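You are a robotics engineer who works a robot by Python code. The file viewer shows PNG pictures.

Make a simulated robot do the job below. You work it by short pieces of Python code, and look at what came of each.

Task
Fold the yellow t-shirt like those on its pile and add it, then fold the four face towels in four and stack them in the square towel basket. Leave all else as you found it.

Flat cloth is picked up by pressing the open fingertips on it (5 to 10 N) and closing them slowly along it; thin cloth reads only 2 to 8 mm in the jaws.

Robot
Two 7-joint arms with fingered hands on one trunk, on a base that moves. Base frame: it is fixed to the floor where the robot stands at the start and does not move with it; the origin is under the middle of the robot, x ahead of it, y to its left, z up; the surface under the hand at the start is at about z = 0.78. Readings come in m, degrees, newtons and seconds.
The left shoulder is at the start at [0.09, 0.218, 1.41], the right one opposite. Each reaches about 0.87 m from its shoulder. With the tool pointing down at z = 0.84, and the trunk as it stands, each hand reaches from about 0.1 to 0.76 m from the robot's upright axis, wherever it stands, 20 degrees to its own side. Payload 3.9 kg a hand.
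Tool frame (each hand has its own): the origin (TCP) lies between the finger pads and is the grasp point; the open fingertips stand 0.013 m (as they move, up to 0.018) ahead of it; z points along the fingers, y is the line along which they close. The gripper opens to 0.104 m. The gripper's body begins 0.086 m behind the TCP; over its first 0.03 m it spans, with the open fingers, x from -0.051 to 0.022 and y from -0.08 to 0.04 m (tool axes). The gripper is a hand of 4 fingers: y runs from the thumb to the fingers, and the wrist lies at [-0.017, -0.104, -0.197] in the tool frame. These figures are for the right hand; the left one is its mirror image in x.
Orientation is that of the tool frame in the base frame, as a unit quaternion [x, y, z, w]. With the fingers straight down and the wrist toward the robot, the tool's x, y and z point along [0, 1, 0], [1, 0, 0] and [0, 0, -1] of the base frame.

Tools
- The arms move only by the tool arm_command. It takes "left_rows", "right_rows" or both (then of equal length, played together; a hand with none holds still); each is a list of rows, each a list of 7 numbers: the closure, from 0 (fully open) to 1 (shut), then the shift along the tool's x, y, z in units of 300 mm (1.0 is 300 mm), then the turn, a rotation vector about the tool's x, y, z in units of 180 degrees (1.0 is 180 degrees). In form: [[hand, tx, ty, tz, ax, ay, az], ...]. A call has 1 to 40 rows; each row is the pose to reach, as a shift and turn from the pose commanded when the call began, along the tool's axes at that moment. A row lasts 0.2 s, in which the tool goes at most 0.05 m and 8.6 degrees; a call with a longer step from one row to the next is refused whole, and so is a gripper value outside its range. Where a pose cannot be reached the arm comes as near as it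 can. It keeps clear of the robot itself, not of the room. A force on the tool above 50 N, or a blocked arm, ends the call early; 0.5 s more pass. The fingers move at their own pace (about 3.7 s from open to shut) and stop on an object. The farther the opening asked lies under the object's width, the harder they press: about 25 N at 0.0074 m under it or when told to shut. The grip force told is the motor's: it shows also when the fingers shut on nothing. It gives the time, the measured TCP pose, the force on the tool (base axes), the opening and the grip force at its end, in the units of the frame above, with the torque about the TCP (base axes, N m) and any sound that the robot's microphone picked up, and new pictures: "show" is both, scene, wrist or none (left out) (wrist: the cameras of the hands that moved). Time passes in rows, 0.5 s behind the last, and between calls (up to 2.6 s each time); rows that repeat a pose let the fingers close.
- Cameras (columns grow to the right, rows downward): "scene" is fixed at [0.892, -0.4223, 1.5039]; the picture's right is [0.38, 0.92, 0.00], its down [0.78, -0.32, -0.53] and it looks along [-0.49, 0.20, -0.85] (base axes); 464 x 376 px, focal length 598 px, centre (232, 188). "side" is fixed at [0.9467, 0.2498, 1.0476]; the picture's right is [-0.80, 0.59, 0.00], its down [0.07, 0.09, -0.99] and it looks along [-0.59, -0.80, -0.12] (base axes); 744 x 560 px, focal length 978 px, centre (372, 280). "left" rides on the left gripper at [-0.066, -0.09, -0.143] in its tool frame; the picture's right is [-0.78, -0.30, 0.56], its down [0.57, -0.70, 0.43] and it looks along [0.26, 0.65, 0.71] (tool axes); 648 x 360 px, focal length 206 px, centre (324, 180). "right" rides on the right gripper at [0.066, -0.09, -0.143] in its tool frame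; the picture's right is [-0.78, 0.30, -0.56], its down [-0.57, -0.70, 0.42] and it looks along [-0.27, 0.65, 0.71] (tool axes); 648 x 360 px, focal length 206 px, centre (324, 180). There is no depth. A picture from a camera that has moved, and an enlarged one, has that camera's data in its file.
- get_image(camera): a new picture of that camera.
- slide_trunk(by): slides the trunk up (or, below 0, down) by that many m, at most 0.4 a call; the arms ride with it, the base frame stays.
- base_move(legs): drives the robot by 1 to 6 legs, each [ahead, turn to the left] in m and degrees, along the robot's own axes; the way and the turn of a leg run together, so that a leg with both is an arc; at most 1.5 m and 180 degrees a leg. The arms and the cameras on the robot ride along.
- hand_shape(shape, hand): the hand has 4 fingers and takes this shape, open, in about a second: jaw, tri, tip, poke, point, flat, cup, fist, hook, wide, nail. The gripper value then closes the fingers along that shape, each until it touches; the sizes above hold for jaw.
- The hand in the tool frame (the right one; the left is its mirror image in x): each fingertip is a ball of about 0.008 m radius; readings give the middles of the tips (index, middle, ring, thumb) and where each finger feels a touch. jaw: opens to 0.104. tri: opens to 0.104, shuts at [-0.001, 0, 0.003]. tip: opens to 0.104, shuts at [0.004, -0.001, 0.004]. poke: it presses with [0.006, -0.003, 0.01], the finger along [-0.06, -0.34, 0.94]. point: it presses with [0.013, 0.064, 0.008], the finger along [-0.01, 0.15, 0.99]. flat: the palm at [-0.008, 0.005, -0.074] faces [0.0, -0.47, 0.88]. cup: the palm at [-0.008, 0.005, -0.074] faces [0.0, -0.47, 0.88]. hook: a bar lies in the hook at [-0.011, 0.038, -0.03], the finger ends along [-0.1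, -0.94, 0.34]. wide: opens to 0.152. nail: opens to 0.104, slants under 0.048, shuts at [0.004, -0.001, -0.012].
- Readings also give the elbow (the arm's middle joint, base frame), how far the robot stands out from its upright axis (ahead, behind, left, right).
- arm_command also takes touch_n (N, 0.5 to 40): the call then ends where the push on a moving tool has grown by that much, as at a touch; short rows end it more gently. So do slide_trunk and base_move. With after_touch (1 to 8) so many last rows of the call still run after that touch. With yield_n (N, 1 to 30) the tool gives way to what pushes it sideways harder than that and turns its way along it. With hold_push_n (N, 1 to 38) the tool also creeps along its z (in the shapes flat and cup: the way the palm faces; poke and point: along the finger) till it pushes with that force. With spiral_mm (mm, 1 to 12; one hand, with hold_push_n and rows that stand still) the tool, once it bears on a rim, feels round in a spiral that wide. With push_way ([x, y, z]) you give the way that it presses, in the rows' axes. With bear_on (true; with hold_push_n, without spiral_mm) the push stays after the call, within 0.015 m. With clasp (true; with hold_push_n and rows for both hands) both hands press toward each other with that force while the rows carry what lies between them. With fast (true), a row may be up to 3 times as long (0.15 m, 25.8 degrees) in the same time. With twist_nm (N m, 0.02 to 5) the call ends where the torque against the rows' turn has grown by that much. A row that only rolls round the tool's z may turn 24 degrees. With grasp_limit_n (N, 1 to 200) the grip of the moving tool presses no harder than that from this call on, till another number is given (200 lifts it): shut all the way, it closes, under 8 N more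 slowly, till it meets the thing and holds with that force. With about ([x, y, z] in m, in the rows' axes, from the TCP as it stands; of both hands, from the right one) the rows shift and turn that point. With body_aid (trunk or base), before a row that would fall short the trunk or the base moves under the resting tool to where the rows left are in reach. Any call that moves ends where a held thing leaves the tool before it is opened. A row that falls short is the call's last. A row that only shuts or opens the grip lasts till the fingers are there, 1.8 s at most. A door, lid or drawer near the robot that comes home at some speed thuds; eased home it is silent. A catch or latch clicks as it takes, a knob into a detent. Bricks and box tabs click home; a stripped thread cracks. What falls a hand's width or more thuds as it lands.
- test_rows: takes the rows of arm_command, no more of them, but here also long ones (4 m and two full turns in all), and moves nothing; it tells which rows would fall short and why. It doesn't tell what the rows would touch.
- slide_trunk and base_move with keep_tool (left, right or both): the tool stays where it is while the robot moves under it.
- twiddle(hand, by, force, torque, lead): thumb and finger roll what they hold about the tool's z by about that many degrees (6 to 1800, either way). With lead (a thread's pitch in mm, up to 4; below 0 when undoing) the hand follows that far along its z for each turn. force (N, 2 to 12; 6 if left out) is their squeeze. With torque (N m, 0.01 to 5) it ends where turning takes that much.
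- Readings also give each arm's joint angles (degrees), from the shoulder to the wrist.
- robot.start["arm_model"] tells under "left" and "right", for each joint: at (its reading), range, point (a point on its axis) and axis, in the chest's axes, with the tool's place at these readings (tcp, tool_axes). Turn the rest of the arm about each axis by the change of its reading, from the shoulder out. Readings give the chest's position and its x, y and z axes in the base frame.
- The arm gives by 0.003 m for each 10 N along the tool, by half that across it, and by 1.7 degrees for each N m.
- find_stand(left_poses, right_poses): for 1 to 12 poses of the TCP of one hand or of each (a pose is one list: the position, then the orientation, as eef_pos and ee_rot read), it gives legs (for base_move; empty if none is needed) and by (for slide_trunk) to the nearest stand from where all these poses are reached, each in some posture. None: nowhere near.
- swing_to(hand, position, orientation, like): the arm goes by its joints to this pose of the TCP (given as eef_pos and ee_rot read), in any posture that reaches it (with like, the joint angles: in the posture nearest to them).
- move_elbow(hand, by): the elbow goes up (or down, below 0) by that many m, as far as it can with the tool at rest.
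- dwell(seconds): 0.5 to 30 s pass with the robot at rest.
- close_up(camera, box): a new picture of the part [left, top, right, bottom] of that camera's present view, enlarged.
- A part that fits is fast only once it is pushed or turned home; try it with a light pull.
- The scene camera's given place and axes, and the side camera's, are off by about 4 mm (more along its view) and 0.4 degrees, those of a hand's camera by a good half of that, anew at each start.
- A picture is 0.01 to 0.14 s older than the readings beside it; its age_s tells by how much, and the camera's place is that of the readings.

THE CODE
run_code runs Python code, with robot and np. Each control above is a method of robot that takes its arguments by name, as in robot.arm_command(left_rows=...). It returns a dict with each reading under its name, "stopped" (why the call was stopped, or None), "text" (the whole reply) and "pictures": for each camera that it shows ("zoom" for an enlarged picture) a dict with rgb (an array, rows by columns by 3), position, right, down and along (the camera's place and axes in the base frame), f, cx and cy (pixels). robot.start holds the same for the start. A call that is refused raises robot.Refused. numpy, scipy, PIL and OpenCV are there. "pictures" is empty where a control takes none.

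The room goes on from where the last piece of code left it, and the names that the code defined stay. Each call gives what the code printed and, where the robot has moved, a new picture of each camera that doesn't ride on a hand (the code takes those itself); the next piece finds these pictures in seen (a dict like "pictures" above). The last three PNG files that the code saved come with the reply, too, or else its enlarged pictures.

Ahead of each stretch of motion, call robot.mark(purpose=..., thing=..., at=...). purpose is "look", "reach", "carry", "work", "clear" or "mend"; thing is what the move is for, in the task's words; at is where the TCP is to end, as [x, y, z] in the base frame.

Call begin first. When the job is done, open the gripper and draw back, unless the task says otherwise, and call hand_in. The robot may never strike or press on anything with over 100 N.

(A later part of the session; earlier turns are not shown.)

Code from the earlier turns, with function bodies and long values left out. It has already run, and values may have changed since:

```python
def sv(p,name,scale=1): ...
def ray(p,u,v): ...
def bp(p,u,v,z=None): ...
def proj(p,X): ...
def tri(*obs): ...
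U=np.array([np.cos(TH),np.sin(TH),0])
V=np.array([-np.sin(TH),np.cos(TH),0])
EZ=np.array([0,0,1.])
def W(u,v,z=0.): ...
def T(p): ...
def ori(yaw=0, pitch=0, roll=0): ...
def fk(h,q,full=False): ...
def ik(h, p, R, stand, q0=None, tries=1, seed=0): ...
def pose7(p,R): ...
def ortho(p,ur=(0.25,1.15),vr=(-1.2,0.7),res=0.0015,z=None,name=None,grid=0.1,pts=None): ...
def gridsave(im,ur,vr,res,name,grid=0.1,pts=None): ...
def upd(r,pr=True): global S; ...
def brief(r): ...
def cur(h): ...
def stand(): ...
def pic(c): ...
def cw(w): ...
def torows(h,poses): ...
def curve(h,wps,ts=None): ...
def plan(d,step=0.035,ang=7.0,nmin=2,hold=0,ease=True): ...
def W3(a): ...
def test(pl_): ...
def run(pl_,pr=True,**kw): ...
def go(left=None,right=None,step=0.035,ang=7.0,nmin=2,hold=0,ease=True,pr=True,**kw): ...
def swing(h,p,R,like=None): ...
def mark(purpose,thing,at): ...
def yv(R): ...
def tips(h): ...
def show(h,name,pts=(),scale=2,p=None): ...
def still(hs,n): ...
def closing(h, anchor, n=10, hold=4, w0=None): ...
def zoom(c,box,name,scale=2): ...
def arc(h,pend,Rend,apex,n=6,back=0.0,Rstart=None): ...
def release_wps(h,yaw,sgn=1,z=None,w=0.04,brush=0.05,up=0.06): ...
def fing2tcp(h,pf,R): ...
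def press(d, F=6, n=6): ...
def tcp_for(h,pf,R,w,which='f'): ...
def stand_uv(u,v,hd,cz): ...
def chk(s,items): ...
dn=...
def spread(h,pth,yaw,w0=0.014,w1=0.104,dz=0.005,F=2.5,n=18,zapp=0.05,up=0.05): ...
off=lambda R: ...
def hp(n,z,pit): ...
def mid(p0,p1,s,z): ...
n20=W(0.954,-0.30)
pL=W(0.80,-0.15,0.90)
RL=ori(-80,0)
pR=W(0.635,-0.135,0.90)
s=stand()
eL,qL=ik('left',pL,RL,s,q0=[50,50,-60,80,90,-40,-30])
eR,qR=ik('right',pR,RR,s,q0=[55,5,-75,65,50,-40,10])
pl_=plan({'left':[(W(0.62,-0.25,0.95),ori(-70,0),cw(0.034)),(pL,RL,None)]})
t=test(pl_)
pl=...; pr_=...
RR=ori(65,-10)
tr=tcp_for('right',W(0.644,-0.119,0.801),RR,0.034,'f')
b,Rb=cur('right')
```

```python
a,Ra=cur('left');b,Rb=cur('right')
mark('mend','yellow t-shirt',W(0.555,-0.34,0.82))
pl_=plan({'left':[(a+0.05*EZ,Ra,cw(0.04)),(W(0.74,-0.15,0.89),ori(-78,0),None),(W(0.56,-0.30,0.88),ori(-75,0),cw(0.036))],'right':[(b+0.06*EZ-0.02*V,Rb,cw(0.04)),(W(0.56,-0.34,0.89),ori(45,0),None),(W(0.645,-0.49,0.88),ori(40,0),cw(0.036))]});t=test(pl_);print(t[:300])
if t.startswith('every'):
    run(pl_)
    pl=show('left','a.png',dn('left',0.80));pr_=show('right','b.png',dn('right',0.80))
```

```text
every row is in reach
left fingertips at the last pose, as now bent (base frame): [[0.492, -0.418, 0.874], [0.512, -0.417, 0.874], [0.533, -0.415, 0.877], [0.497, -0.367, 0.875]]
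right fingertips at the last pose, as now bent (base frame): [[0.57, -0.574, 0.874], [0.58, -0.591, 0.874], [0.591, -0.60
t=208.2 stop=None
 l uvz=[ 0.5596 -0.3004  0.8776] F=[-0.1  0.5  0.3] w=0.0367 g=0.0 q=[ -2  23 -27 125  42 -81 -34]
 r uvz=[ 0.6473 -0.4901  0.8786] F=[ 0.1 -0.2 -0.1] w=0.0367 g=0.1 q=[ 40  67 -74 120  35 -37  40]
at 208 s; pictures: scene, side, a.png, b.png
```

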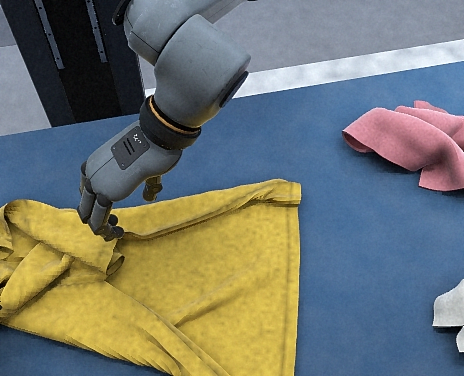

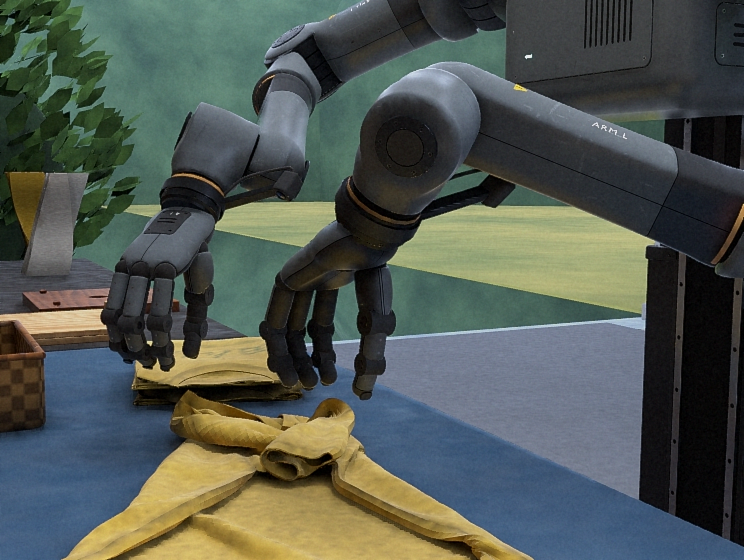

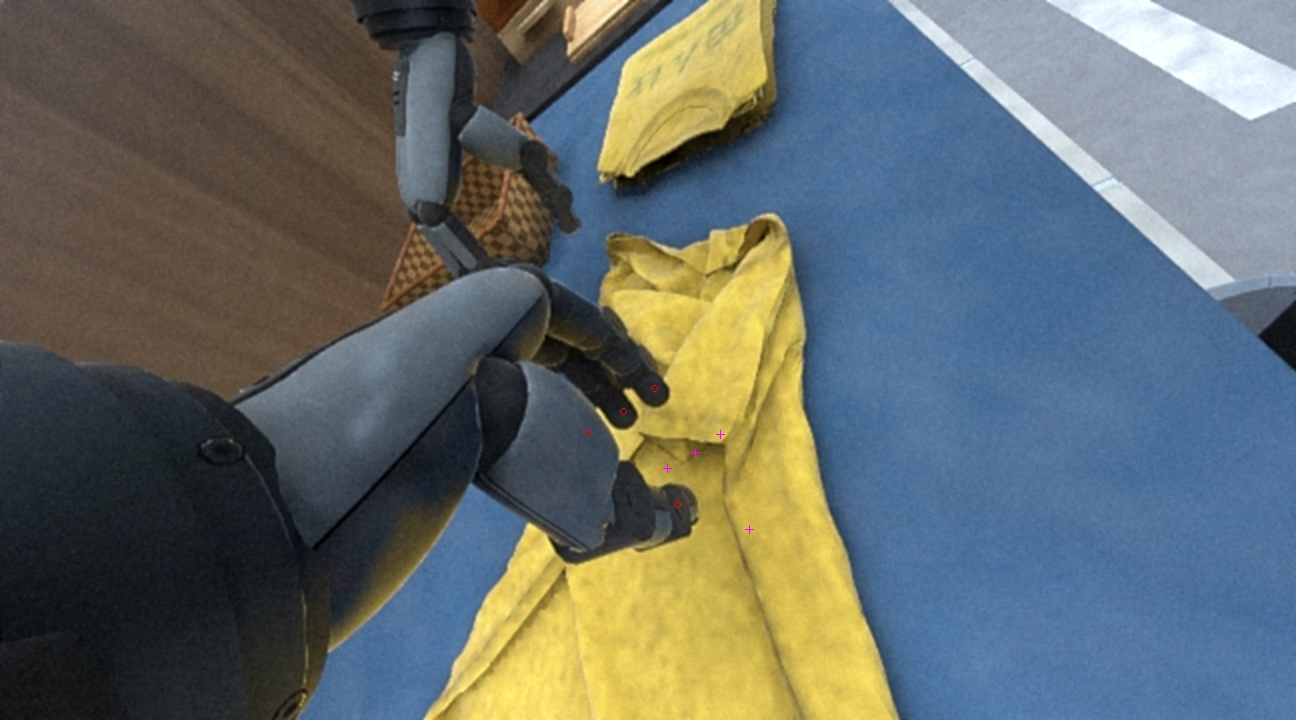

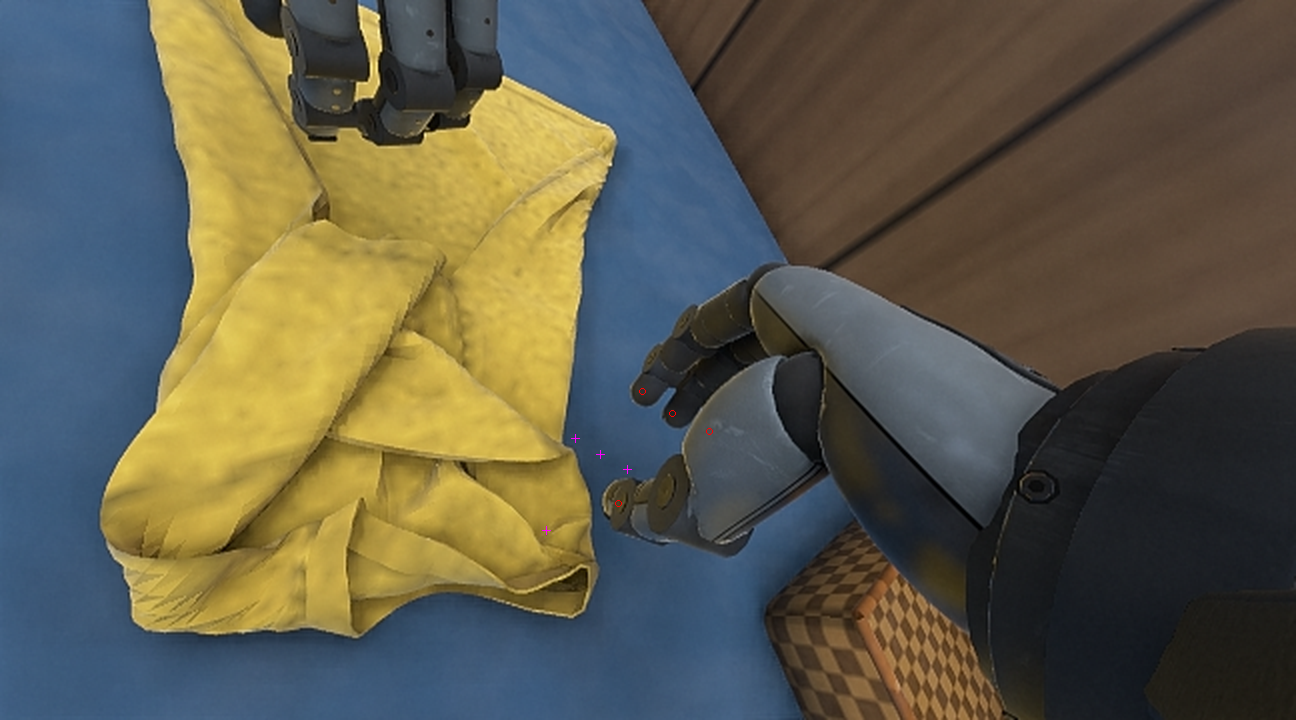

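```python
X,e=tri((pl,725/2,442/2),(pr_,322/2,220/2));print(T(X),e)
X2,e=tri((pl,637/2,432/2),(pr_,443/2,256/2));print(T(X2),e)
zs=zoom('side',[240,420,370,500],'c.png',1.5)
print(tri((pl,725/2,442/2),(seen['side'],331,459)))
```

```text
[ 0.56049253 -0.31964859  0.80707222] [array([-5.4,  2. ]), array([-7.5,  1.9])]
[ 0.61546747 -0.34354877  0.81029568] [array([-2.5,  0.7]), array([-2.9,  1.4])]
(array([ 0.49417401, -0.41770615,  0.79809178]), [array([-2. , -0.8]), array([2.6, 1.5])])
at 208 s; pictures: c.png
```

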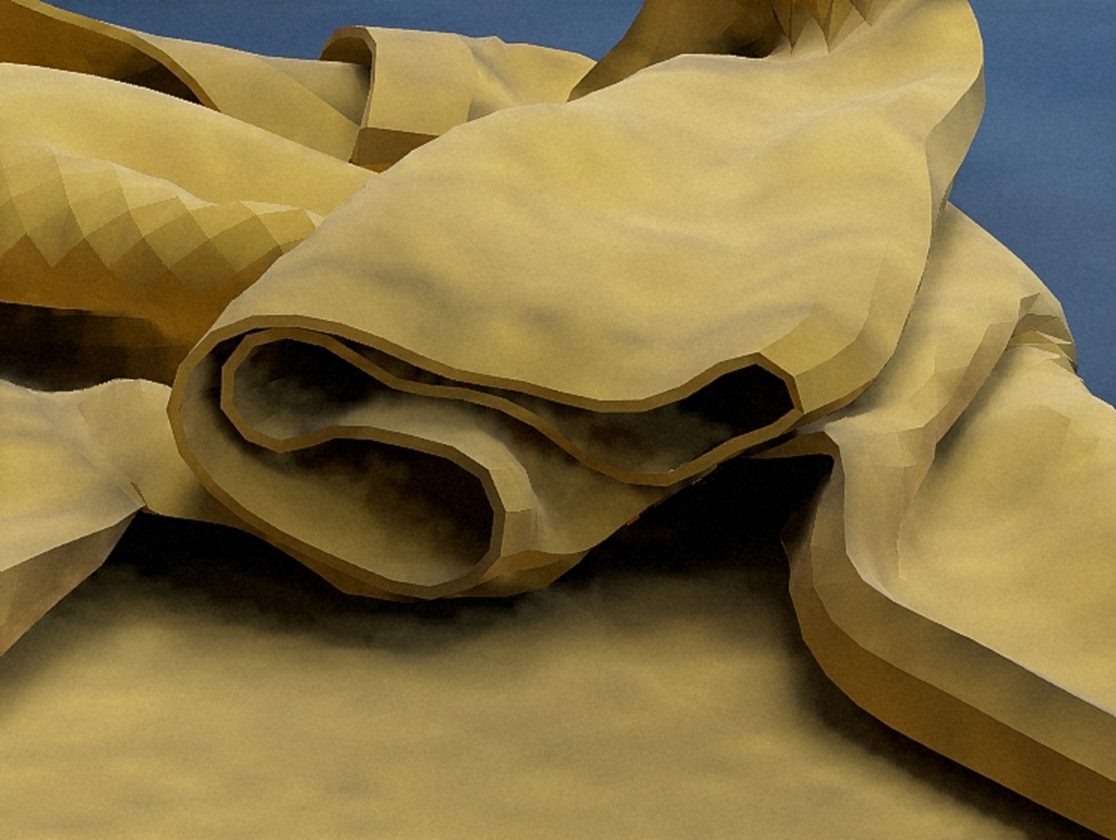

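```python
RL=ori(-95,5);w=0.032
tl=tcp_for('left',W(0.574,-0.316,0.798),RL,w,'t')
go(left=[(tl+0.03*EZ,RL,cw(w)),(tl,RL,None)],step=0.02,ang=6,pr=False)
r=run({'left':closing('left',0.8,n=8)})
a,Ra=cur('left')
pl_=plan({'left':[(a+0.05*EZ-0.012*V,Ra,None),(W(0.52,-0.37,0.90),ori(-75,0),None)]},step=0.02);t=test(pl_);print(t[:200])
if t.startswith('every'): run(pl_)
pr_=pic('right');sv(pr_,'b.png',2);zoom('side',[150,300,450,520],'c.png',1.5);
```

```text
t=212.7 stop=None
 l uvz=[ 0.5718 -0.3501  0.8028] F=[-0.5  0.3  0.6] w=0.0050 g=24.9 q=[  7  20 -33 104  56 -76 -59]
 r uvz=[ 0.6472 -0.4901  0.8782] F=[0.  0.  0.1] w=0.0367 g=0.0 q=[ 40  67 -74 120  34 -37  40]
every row is in reach
left fingertips at the last pose, as now bent (base frame): [[0.44, -0.467, 0.896], [0.459, -0.463, 0.897], [0.478, -0.458, 0.899], [0.447, -0.453, 0.901]]
t=214.8 stop=None
 l uvz=[ 0.5196 -0.3706  0.9008] F=[-0.3  0.2  0.1] w=0.0029 g=25.4 q=[ -2  18 -39 130  31 -83 -25]
 r uvz=[ 0.6474 -0.49    0.8783] F=[0.  0.1 0.2] w=0.0367 g=0.0 q=[ 40  67 -74 120  35 -37  40]
at 215 s; pictures: scene, side, b.png, c.png
```

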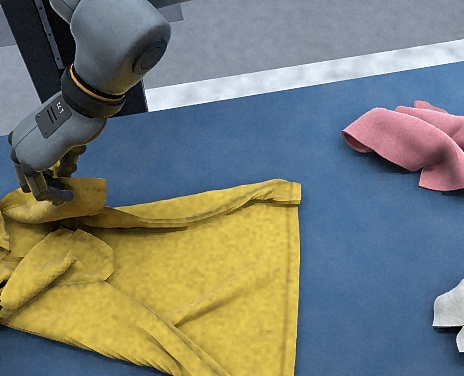

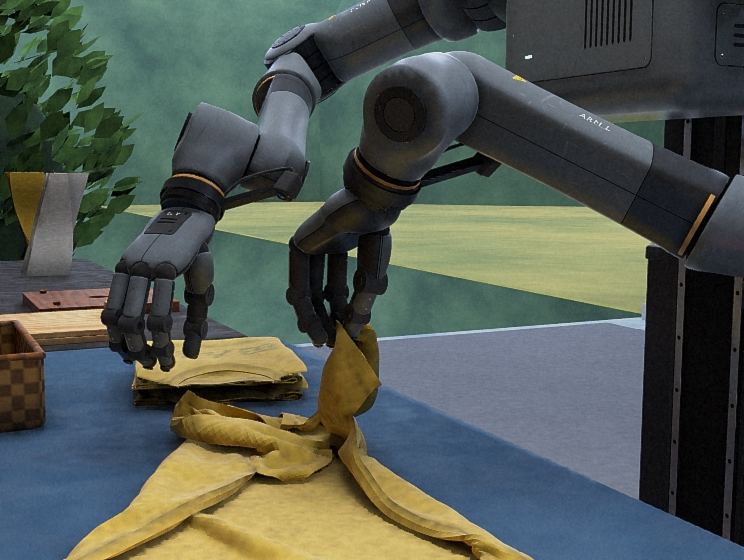

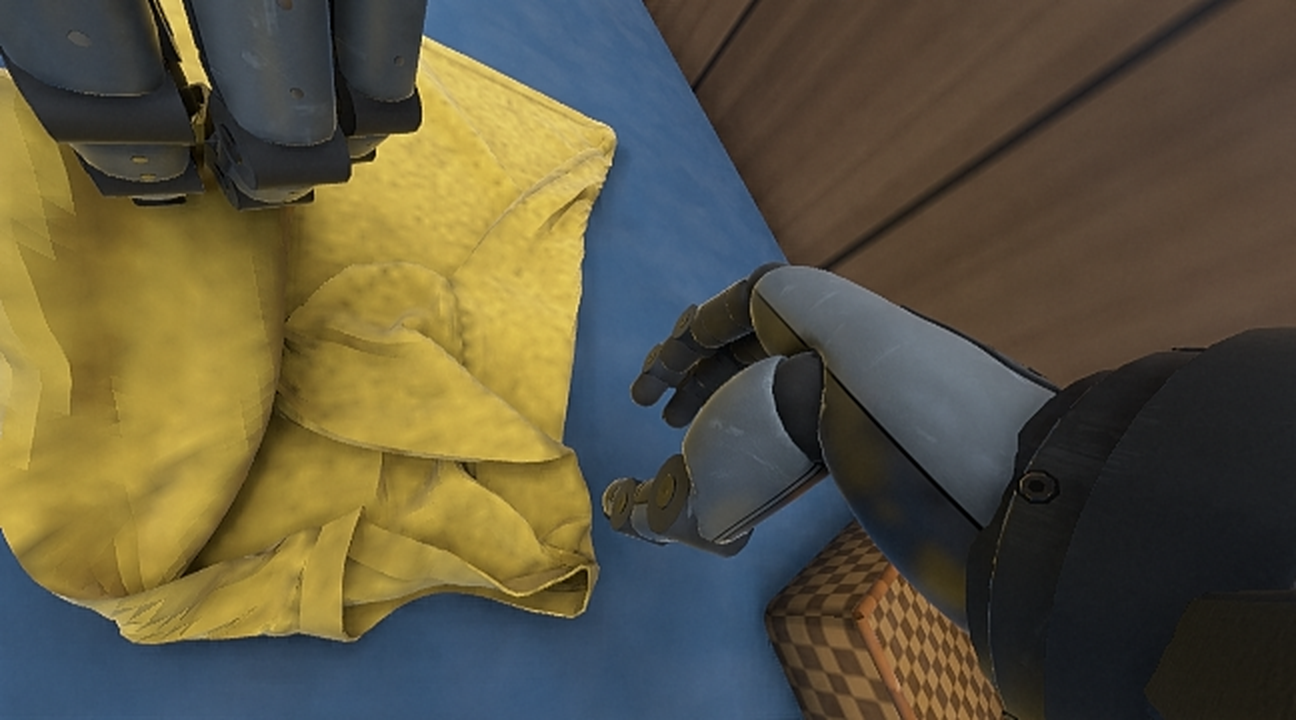

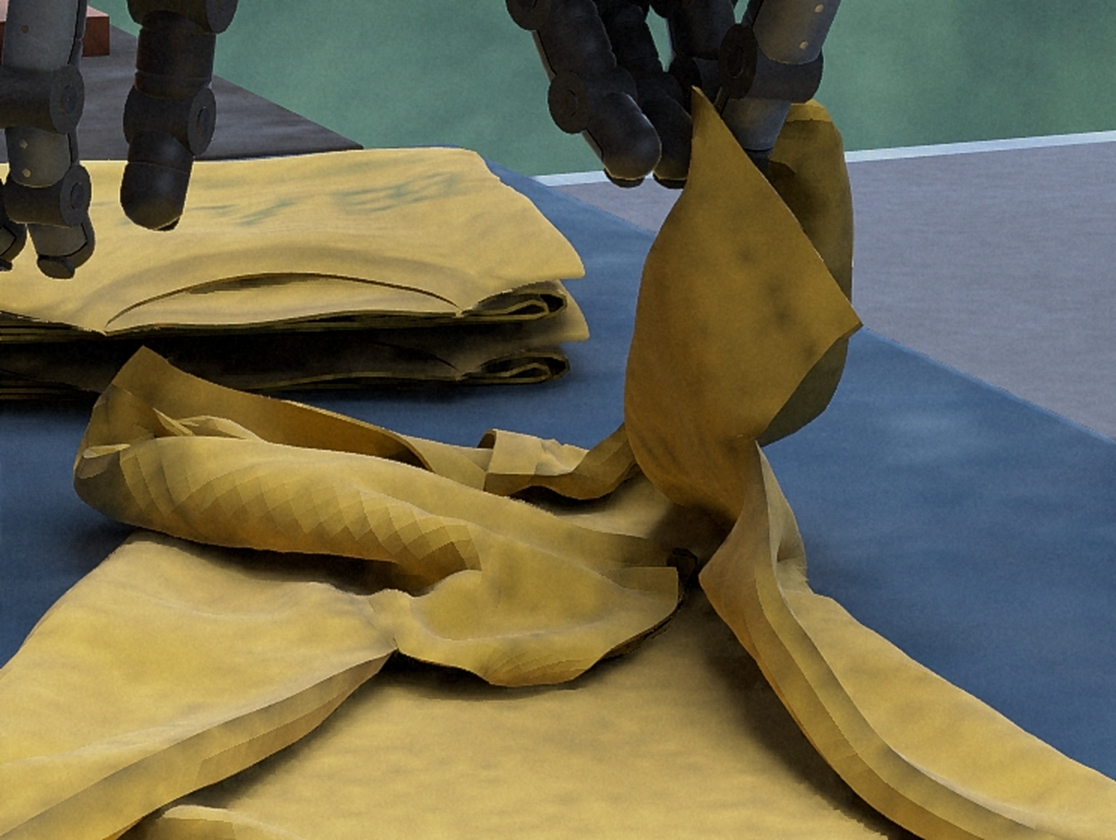

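```python
pl_=plan({'left':[(W(0.46,-0.36,0.885),ori(-62,0),None),(W(0.41,-0.345,0.83),ori(-50,0),None)],'right':[(W(0.62,-0.47,0.875),ori(52,0),None),(W(0.585,-0.44,0.865),ori(65,0),None)]},step=0.02);t=test(pl_);print(t[:300])
if t.startswith('every'): run(pl_)
pr_=show('right','b.png',dn('right',0.795));zs=zoom('side',[150,340,450,520],'c.png',1.5);zc=zoom('scene',[0,170,170,340],'a.png',2)
```

```text
every row is in reach
left fingertips at the last pose, as now bent (base frame): [[0.343, -0.425, 0.825], [0.358, -0.413, 0.825], [0.372, -0.399, 0.829], [0.344, -0.41, 0.829]]
right fingertips at the last pose, as now bent (base frame): [[0.507, -0.508, 0.86], [0.523, -0.519, 0.86], [0.541, -0.531
t=217.1 stop=None
 l uvz=[ 0.4097 -0.3449  0.8292] F=[ 0.   0.3 -0.1] w=0.0029 g=24.4 q=[-35  22 -50 134  -5 -57  -9]
 r uvz=[ 0.5847 -0.4396  0.8641] F=[0. 0. 0.] w=0.0367 g=0.0 q=[ 48  66 -85 124  44 -31  18]
at 217 s; pictures: scene, side, b.png, c.png, a.png
```

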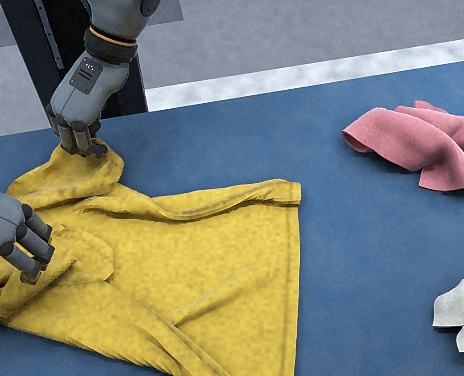

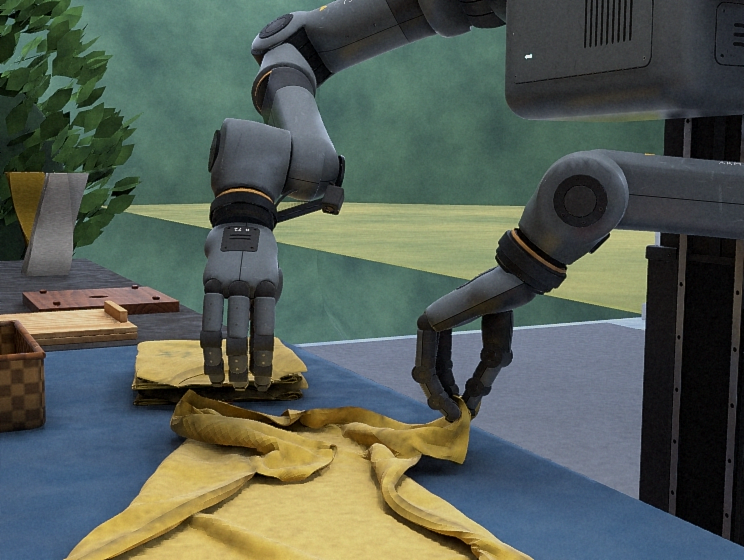

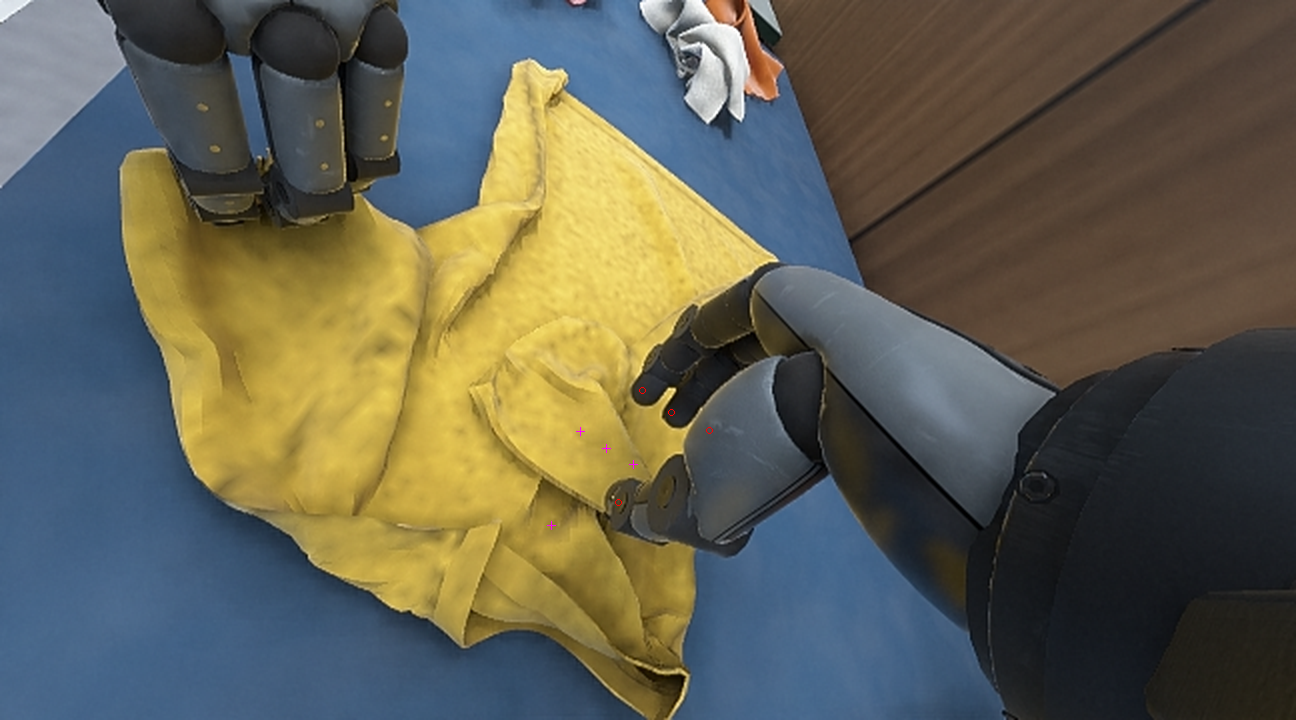

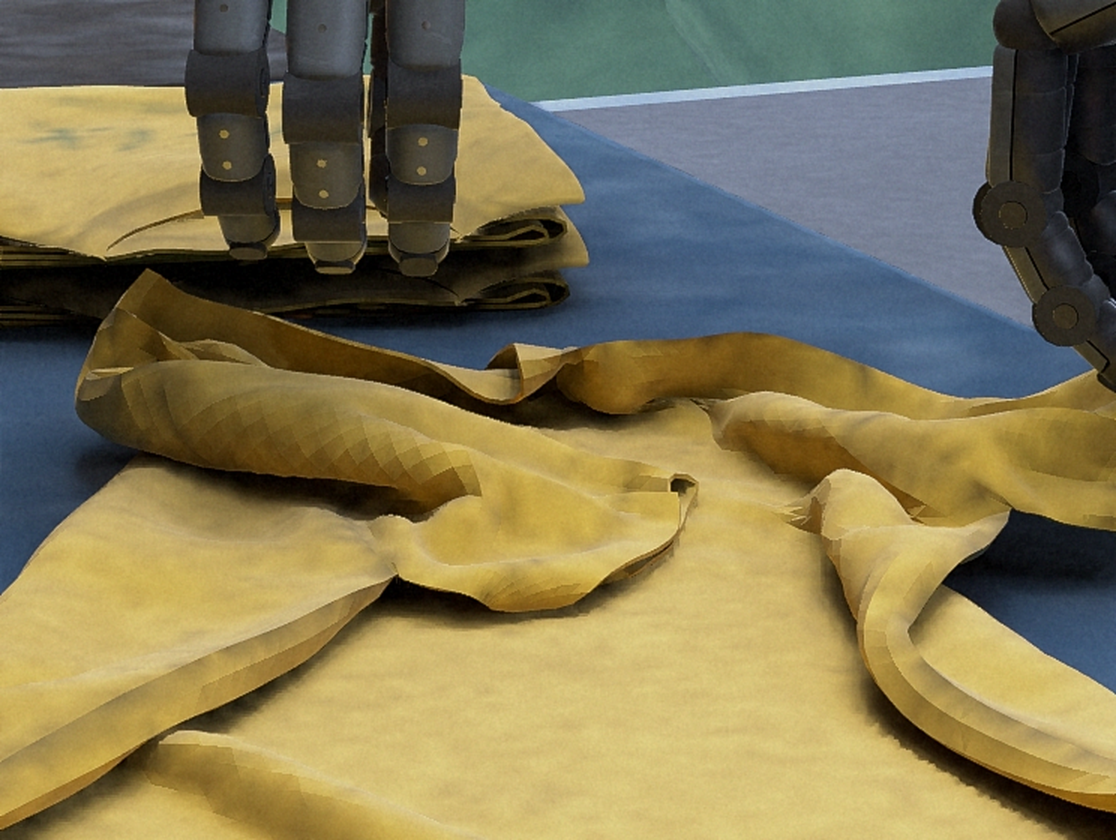

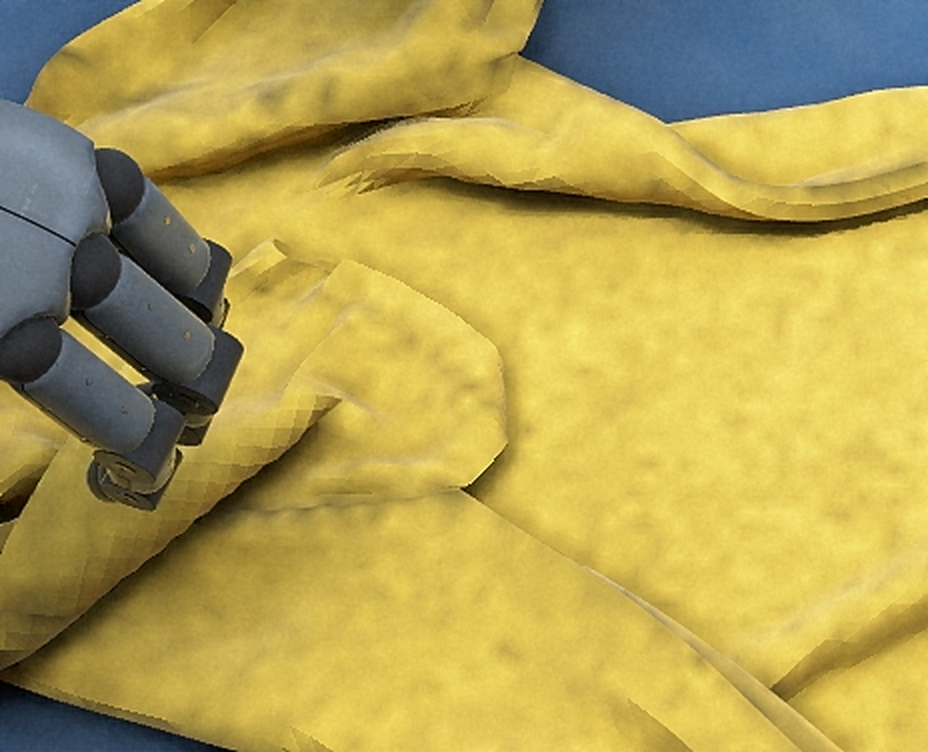

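```python
X,e=tri((pr_,471/2,389/2),(zs,688/1.5,480/1.5));print(T(X),e)
print([np.round(T(bp(pr_,u/2,v/2,0.793)),3) for u,v in [(471,389),(497,440),(540,477),(507,355),(565,318)]])
```

```text
[ 0.52640832 -0.39486779  0.78807978] [array([0.2, 0.1]), array([0.8, 0.1])]
[array([ 0.525, -0.397,  0.793]), array([ 0.542, -0.423,  0.793]), array([ 0.566, -0.44 ,  0.793]), array([ 0.542, -0.372,  0.793]), array([ 0.577, -0.335,  0.793])]
at 217 s; pictures: none, as the robot has not moved
```

```python
RR=ori(62,1);w=0.032
tr=tcp_for('right',W(0.529,-0.430,0.7965),RR,w,'t')
pl_=plan({'left':[(W(0.39,-0.335,0.82),ori(-50,0),None),(W(0.385,-0.33,0.812),ori(-50,0),None)],'right':[(tr+0.03*EZ,RR,cw(w)),(tr,RR,None)]},step=0.02);t=test(pl_);print(t[:300])
if t.startswith('every'):
    run(pl_)
    r=run({'right':closing('right',0.7,n=8)})
    b,Rb=cur('right');go(right=[(b+0.05*EZ+0.015*U,Rb,None)],step=0.02)
zoom('side',[150,340,500,520],'c.png',1.5);sv(pic('right'),'b.png',2)
```

```text
every row is in reach
left fingertips at the last pose, as now bent (base frame): [[0.321, -0.405, 0.808], [0.336, -0.394, 0.808], [0.35, -0.38, 0.811], [0.322, -0.391, 0.812]]
right fingertips at the last pose, as now bent (base frame): [[0.469, -0.47, 0.797], [0.485, -0.483, 0.797], [0.502, -0.495
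t=218.9 stop=None
 l uvz=[ 0.3856 -0.3297  0.8121] F=[-0.1  0.2  0. ] w=0.0029 g=25.4 q=[-40  26 -49 134  -6 -51 -10]
 r uvz=[ 0.5402 -0.4086  0.8003] F=[ 0.1 -0.2  0.4] w=0.0324 g=0.0 q=[ 33  56 -83 118  23 -32  28]
t=221.7 stop=None
 l uvz=[ 0.3855 -0.3299  0.8123] F=[-0.1  0.3 -0.2] w=0.0029 g=24.9 q=[-40  26 -49 134  -6 -51 -10]
 r uvz=[ 0.5445 -0.4002  0.8007] F=[0.2 0.  0.8] w=0.0032 g=25.2 q=[ 34  55 -83 118  24 -33  28]
t=222.9 stop=None
 l uvz=[ 0.3856 -0.3298  0.8122] F=[ 0.   0.3 -0.4] w=0.0029 g=24.9 q=[-40  26 -49 134  -6 -51 -10]
 r uvz=[ 0.5593 -0.4002  0.8504] F=[-0.1 -0.1  0.3] w=0.0025 g=25.0 q=[ 40  59 -82 124  31 -37  27]
at 223 s; pictures: scene, side, c.png, b.png
```

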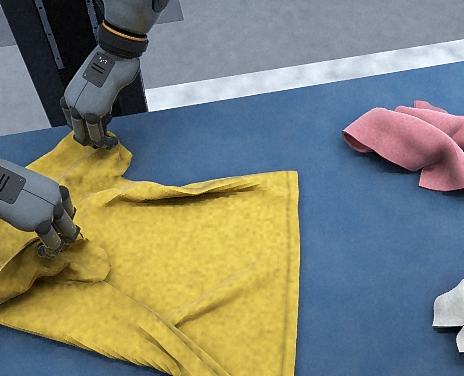

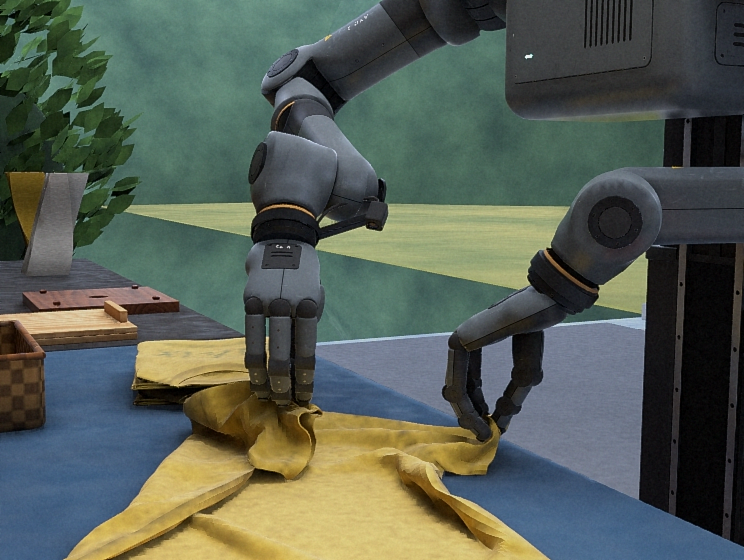

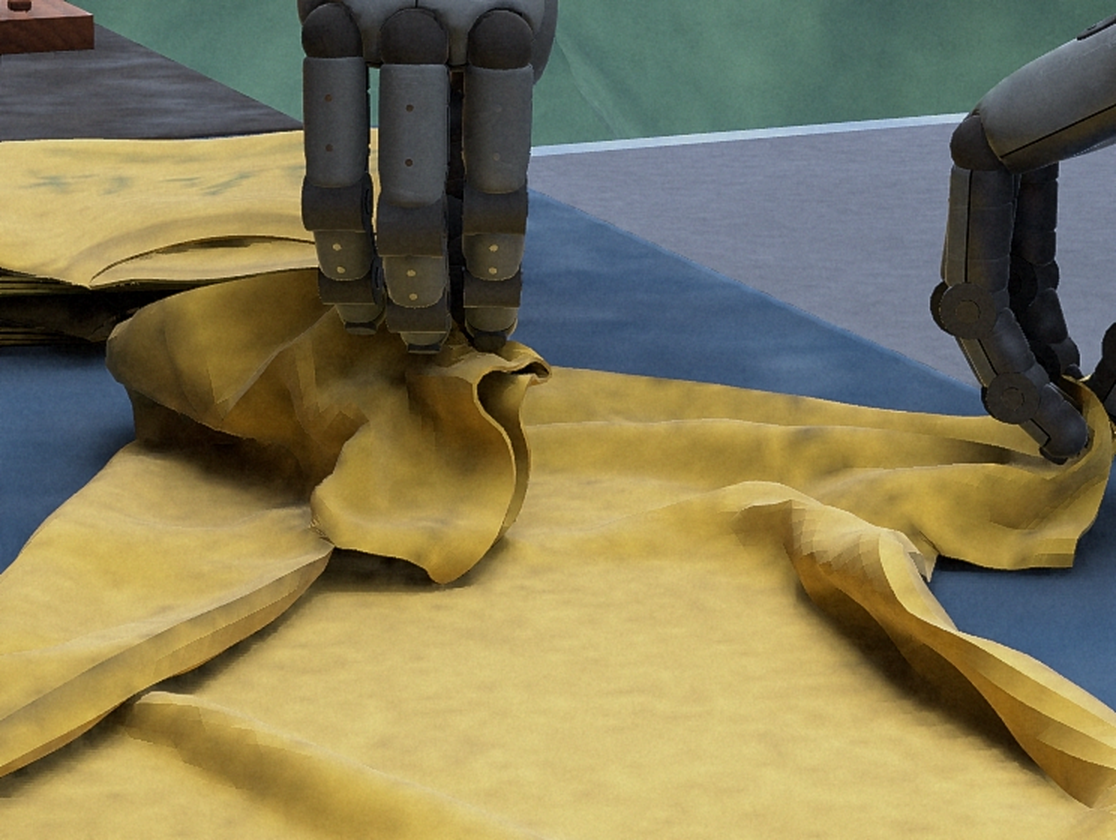

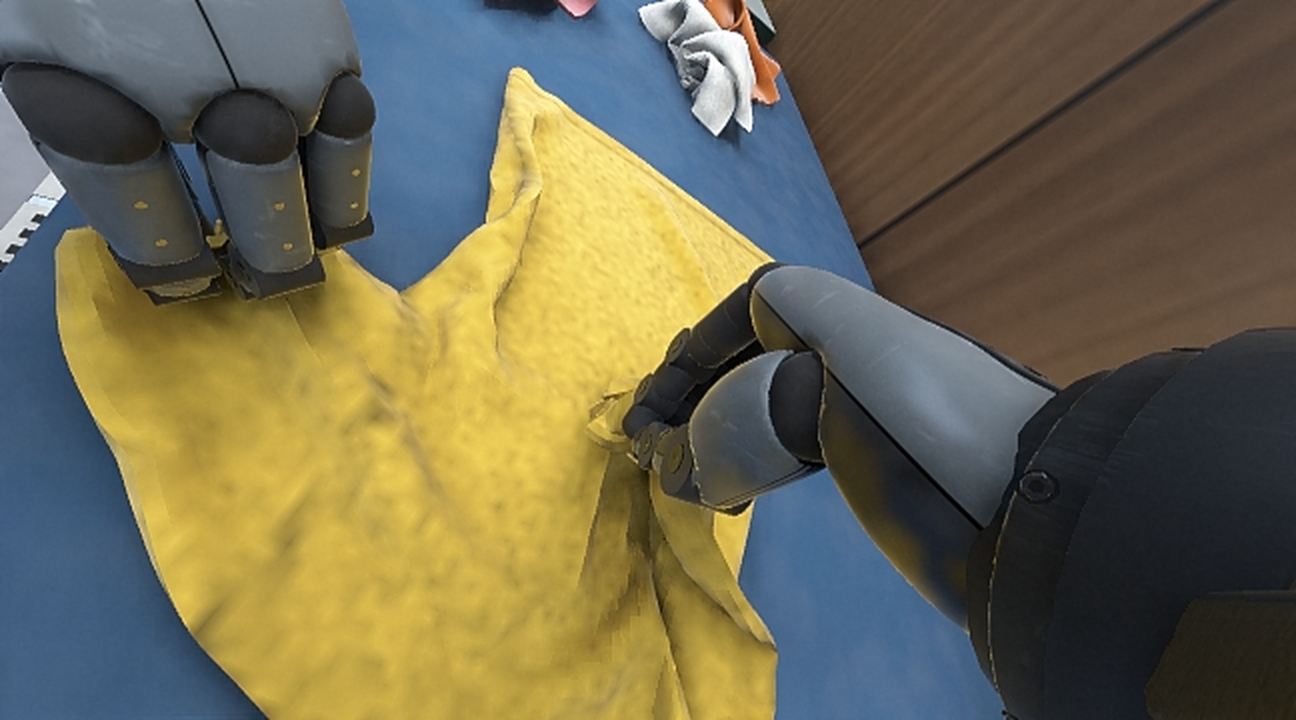

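```python
wl=[(W(0.385,-0.34,0.815),ori(-55,0),None),(W(0.385,-0.38,0.82),ori(-62,0),None),(W(0.385,-0.42,0.82),ori(-70,0),None),(W(0.385,-0.445,0.812),ori(-75,0),None)]
wr=[(W(0.63,-0.435,0.925),ori(55,0),None),(W(0.73,-0.48,0.925),ori(42,0),None),(W(0.815,-0.515,0.87),ori(30,0),None),(W(0.855,-0.528,0.82),ori(20,0),None)]
pl_=plan({'left':wl,'right':wr},step=0.025);t=test(pl_);print(t[:400])
if t.startswith('every'): run(pl_)
pl=pic('left');pr_=pic('right');sv(pl,'a.png',2);sv(pr_,'b.png',2)
```

```text
every row is in reach
left fingertips at the last pose, as now bent (base frame): [[0.294, -0.517, 0.808], [0.313, -0.513, 0.808], [0.332, -0.507, 0.811], [0.301, -0.504, 0.812]]
right fingertips at the last pose, as now bent (base frame): [[0.755, -0.66, 0.817], [0.762, -0.677, 0.816], [0.76, -0.697, 0.82], [0.751, -0.669, 0.821]]
t=227.0 stop=None
 l uvz=[ 0.3846 -0.4455  0.8118] F=[ 0.5  0.4 -0.1] w=0.0029 g=24.9 q=[-18  17 -62 123   5 -64 -20]
 r uvz=[ 0.8555 -0.5283  0.8198] F=[-0.4  0.2  0. ] w=0.0022 g=24.8 q=[ 54  38 -75  65  51 -31  33]
at 227 s; pictures: scene, side, a.png, b.png
```

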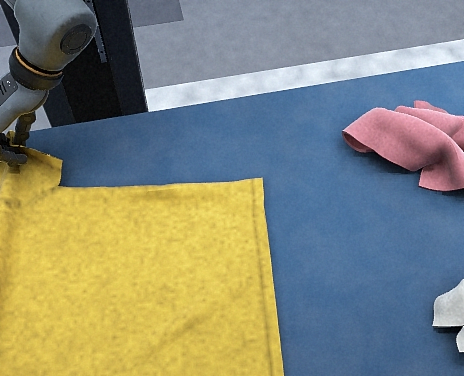

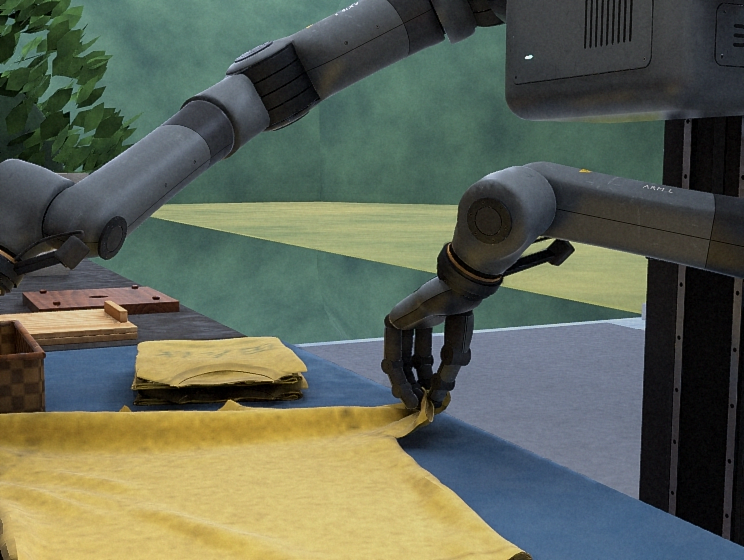

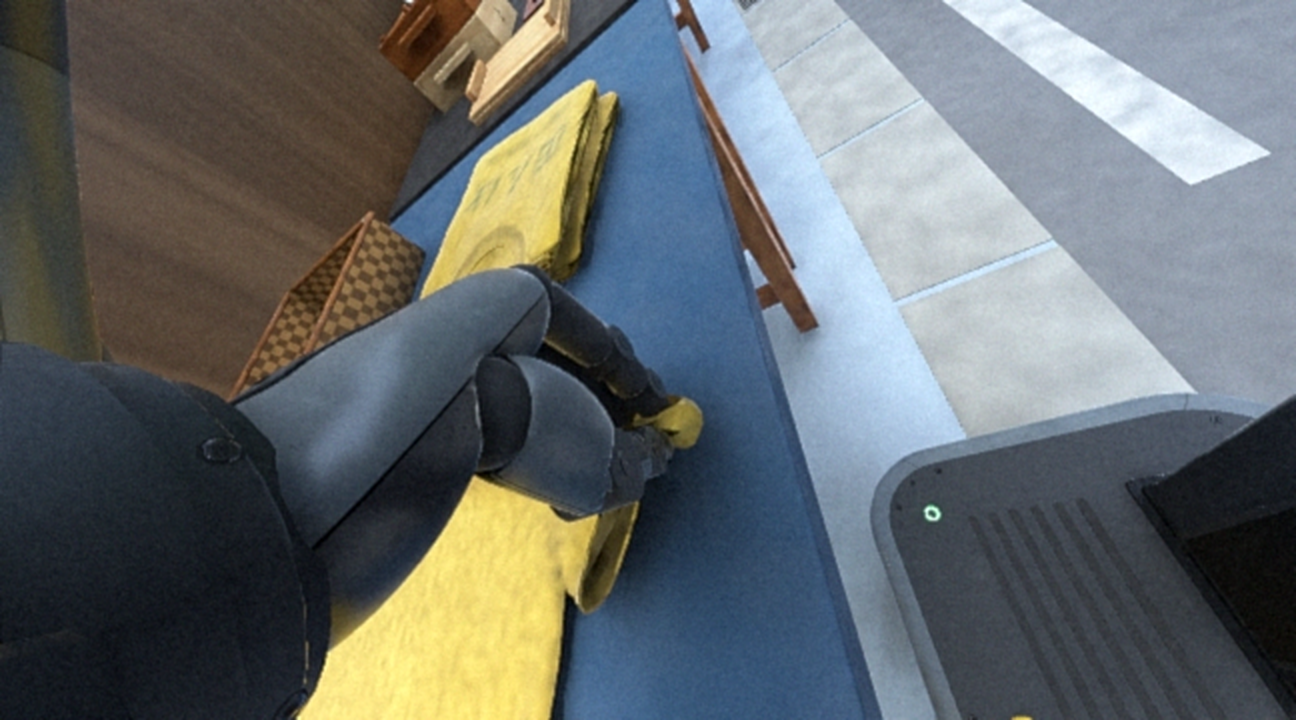

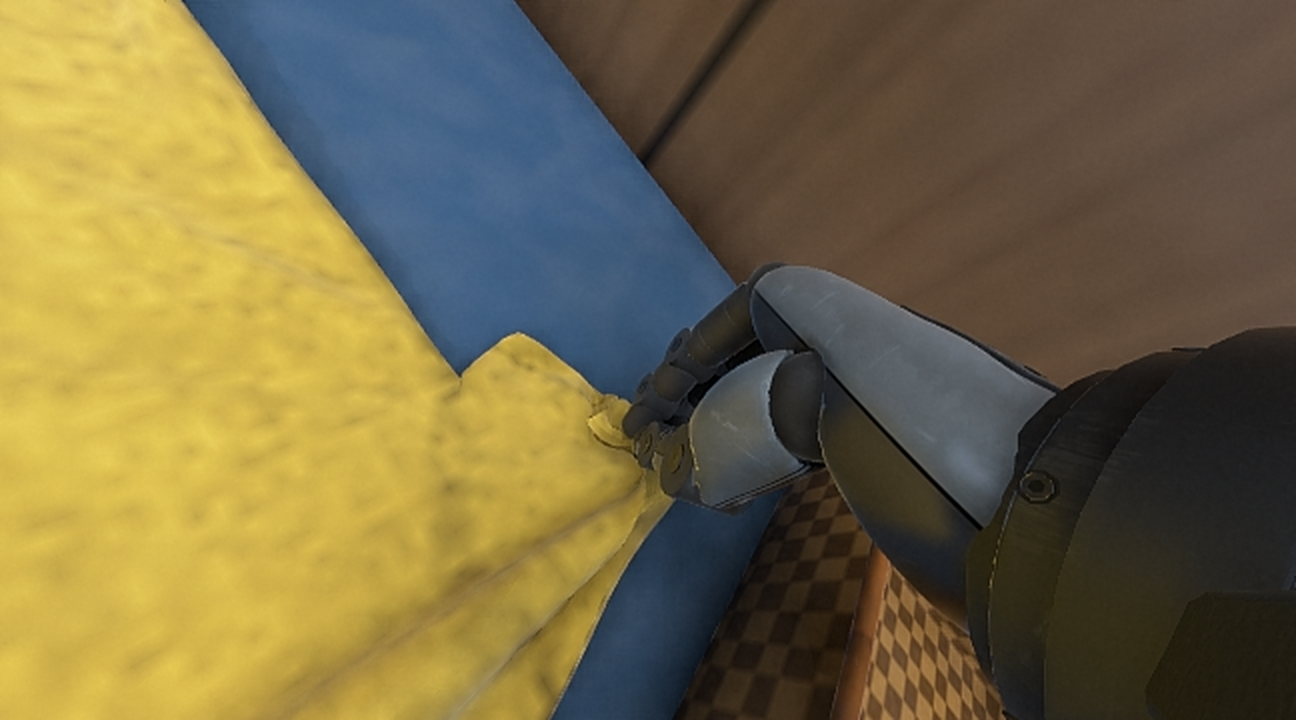

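```python
a,Ra=cur('left');b,Rb=cur('right')
go(left=[(a-0.013*EZ-0.002*U,Ra,None)],right=[(b-0.016*EZ,Rb,None)],step=0.012,pr=False)
a,Ra=cur('left')
go(left=[(a-0.008*U,Ra,cw(0.036))],nmin=7,ease=False,pr=False)
a,Ra=cur('left')
pl_=plan({'left':[(a+0.04*EZ-0.005*U,Ra,None),(W(0.50,-0.36,0.90),ori(-55,0),None),(W(0.68,-0.26,0.97),ori(-35,0),cw(0.034))]});t=test(pl_);print(t[:400])
if t.startswith('every'): run(pl_)
pl=pic('left');pr_=pic('right');kw=dict(ur=(0.30,0.95),vr=(-0.68,-0.02),res=0.0007,grid=0.05,z=0.782)
ortho(pl,name='a.png',**kw);ortho(pr_,name='b.png',**kw);ortho(pic('scene'),name='c.png',**kw);
```

```text
every row is in reach
left fingertips at the last pose, as now bent (base frame): [[0.636, -0.397, 0.966], [0.65, -0.384, 0.967], [0.665, -0.369, 0.97], [0.606, -0.355, 0.968]]
t=233.3 stop=None
 l uvz=[ 0.6798 -0.259   0.9709] F=[-0.4  0.5  0. ] w=0.0346 g=0.0 q=[ 11  12 -18 120  21 -88  -3]
 r uvz=[ 0.8553 -0.5279  0.8032] F=[-0.1 -0.1  0.4] w=0.0022 g=25.3 q=[ 53  36 -76  62  51 -29  32]
at 233 s; pictures: scene, side, a.png, b.png, c.png
```

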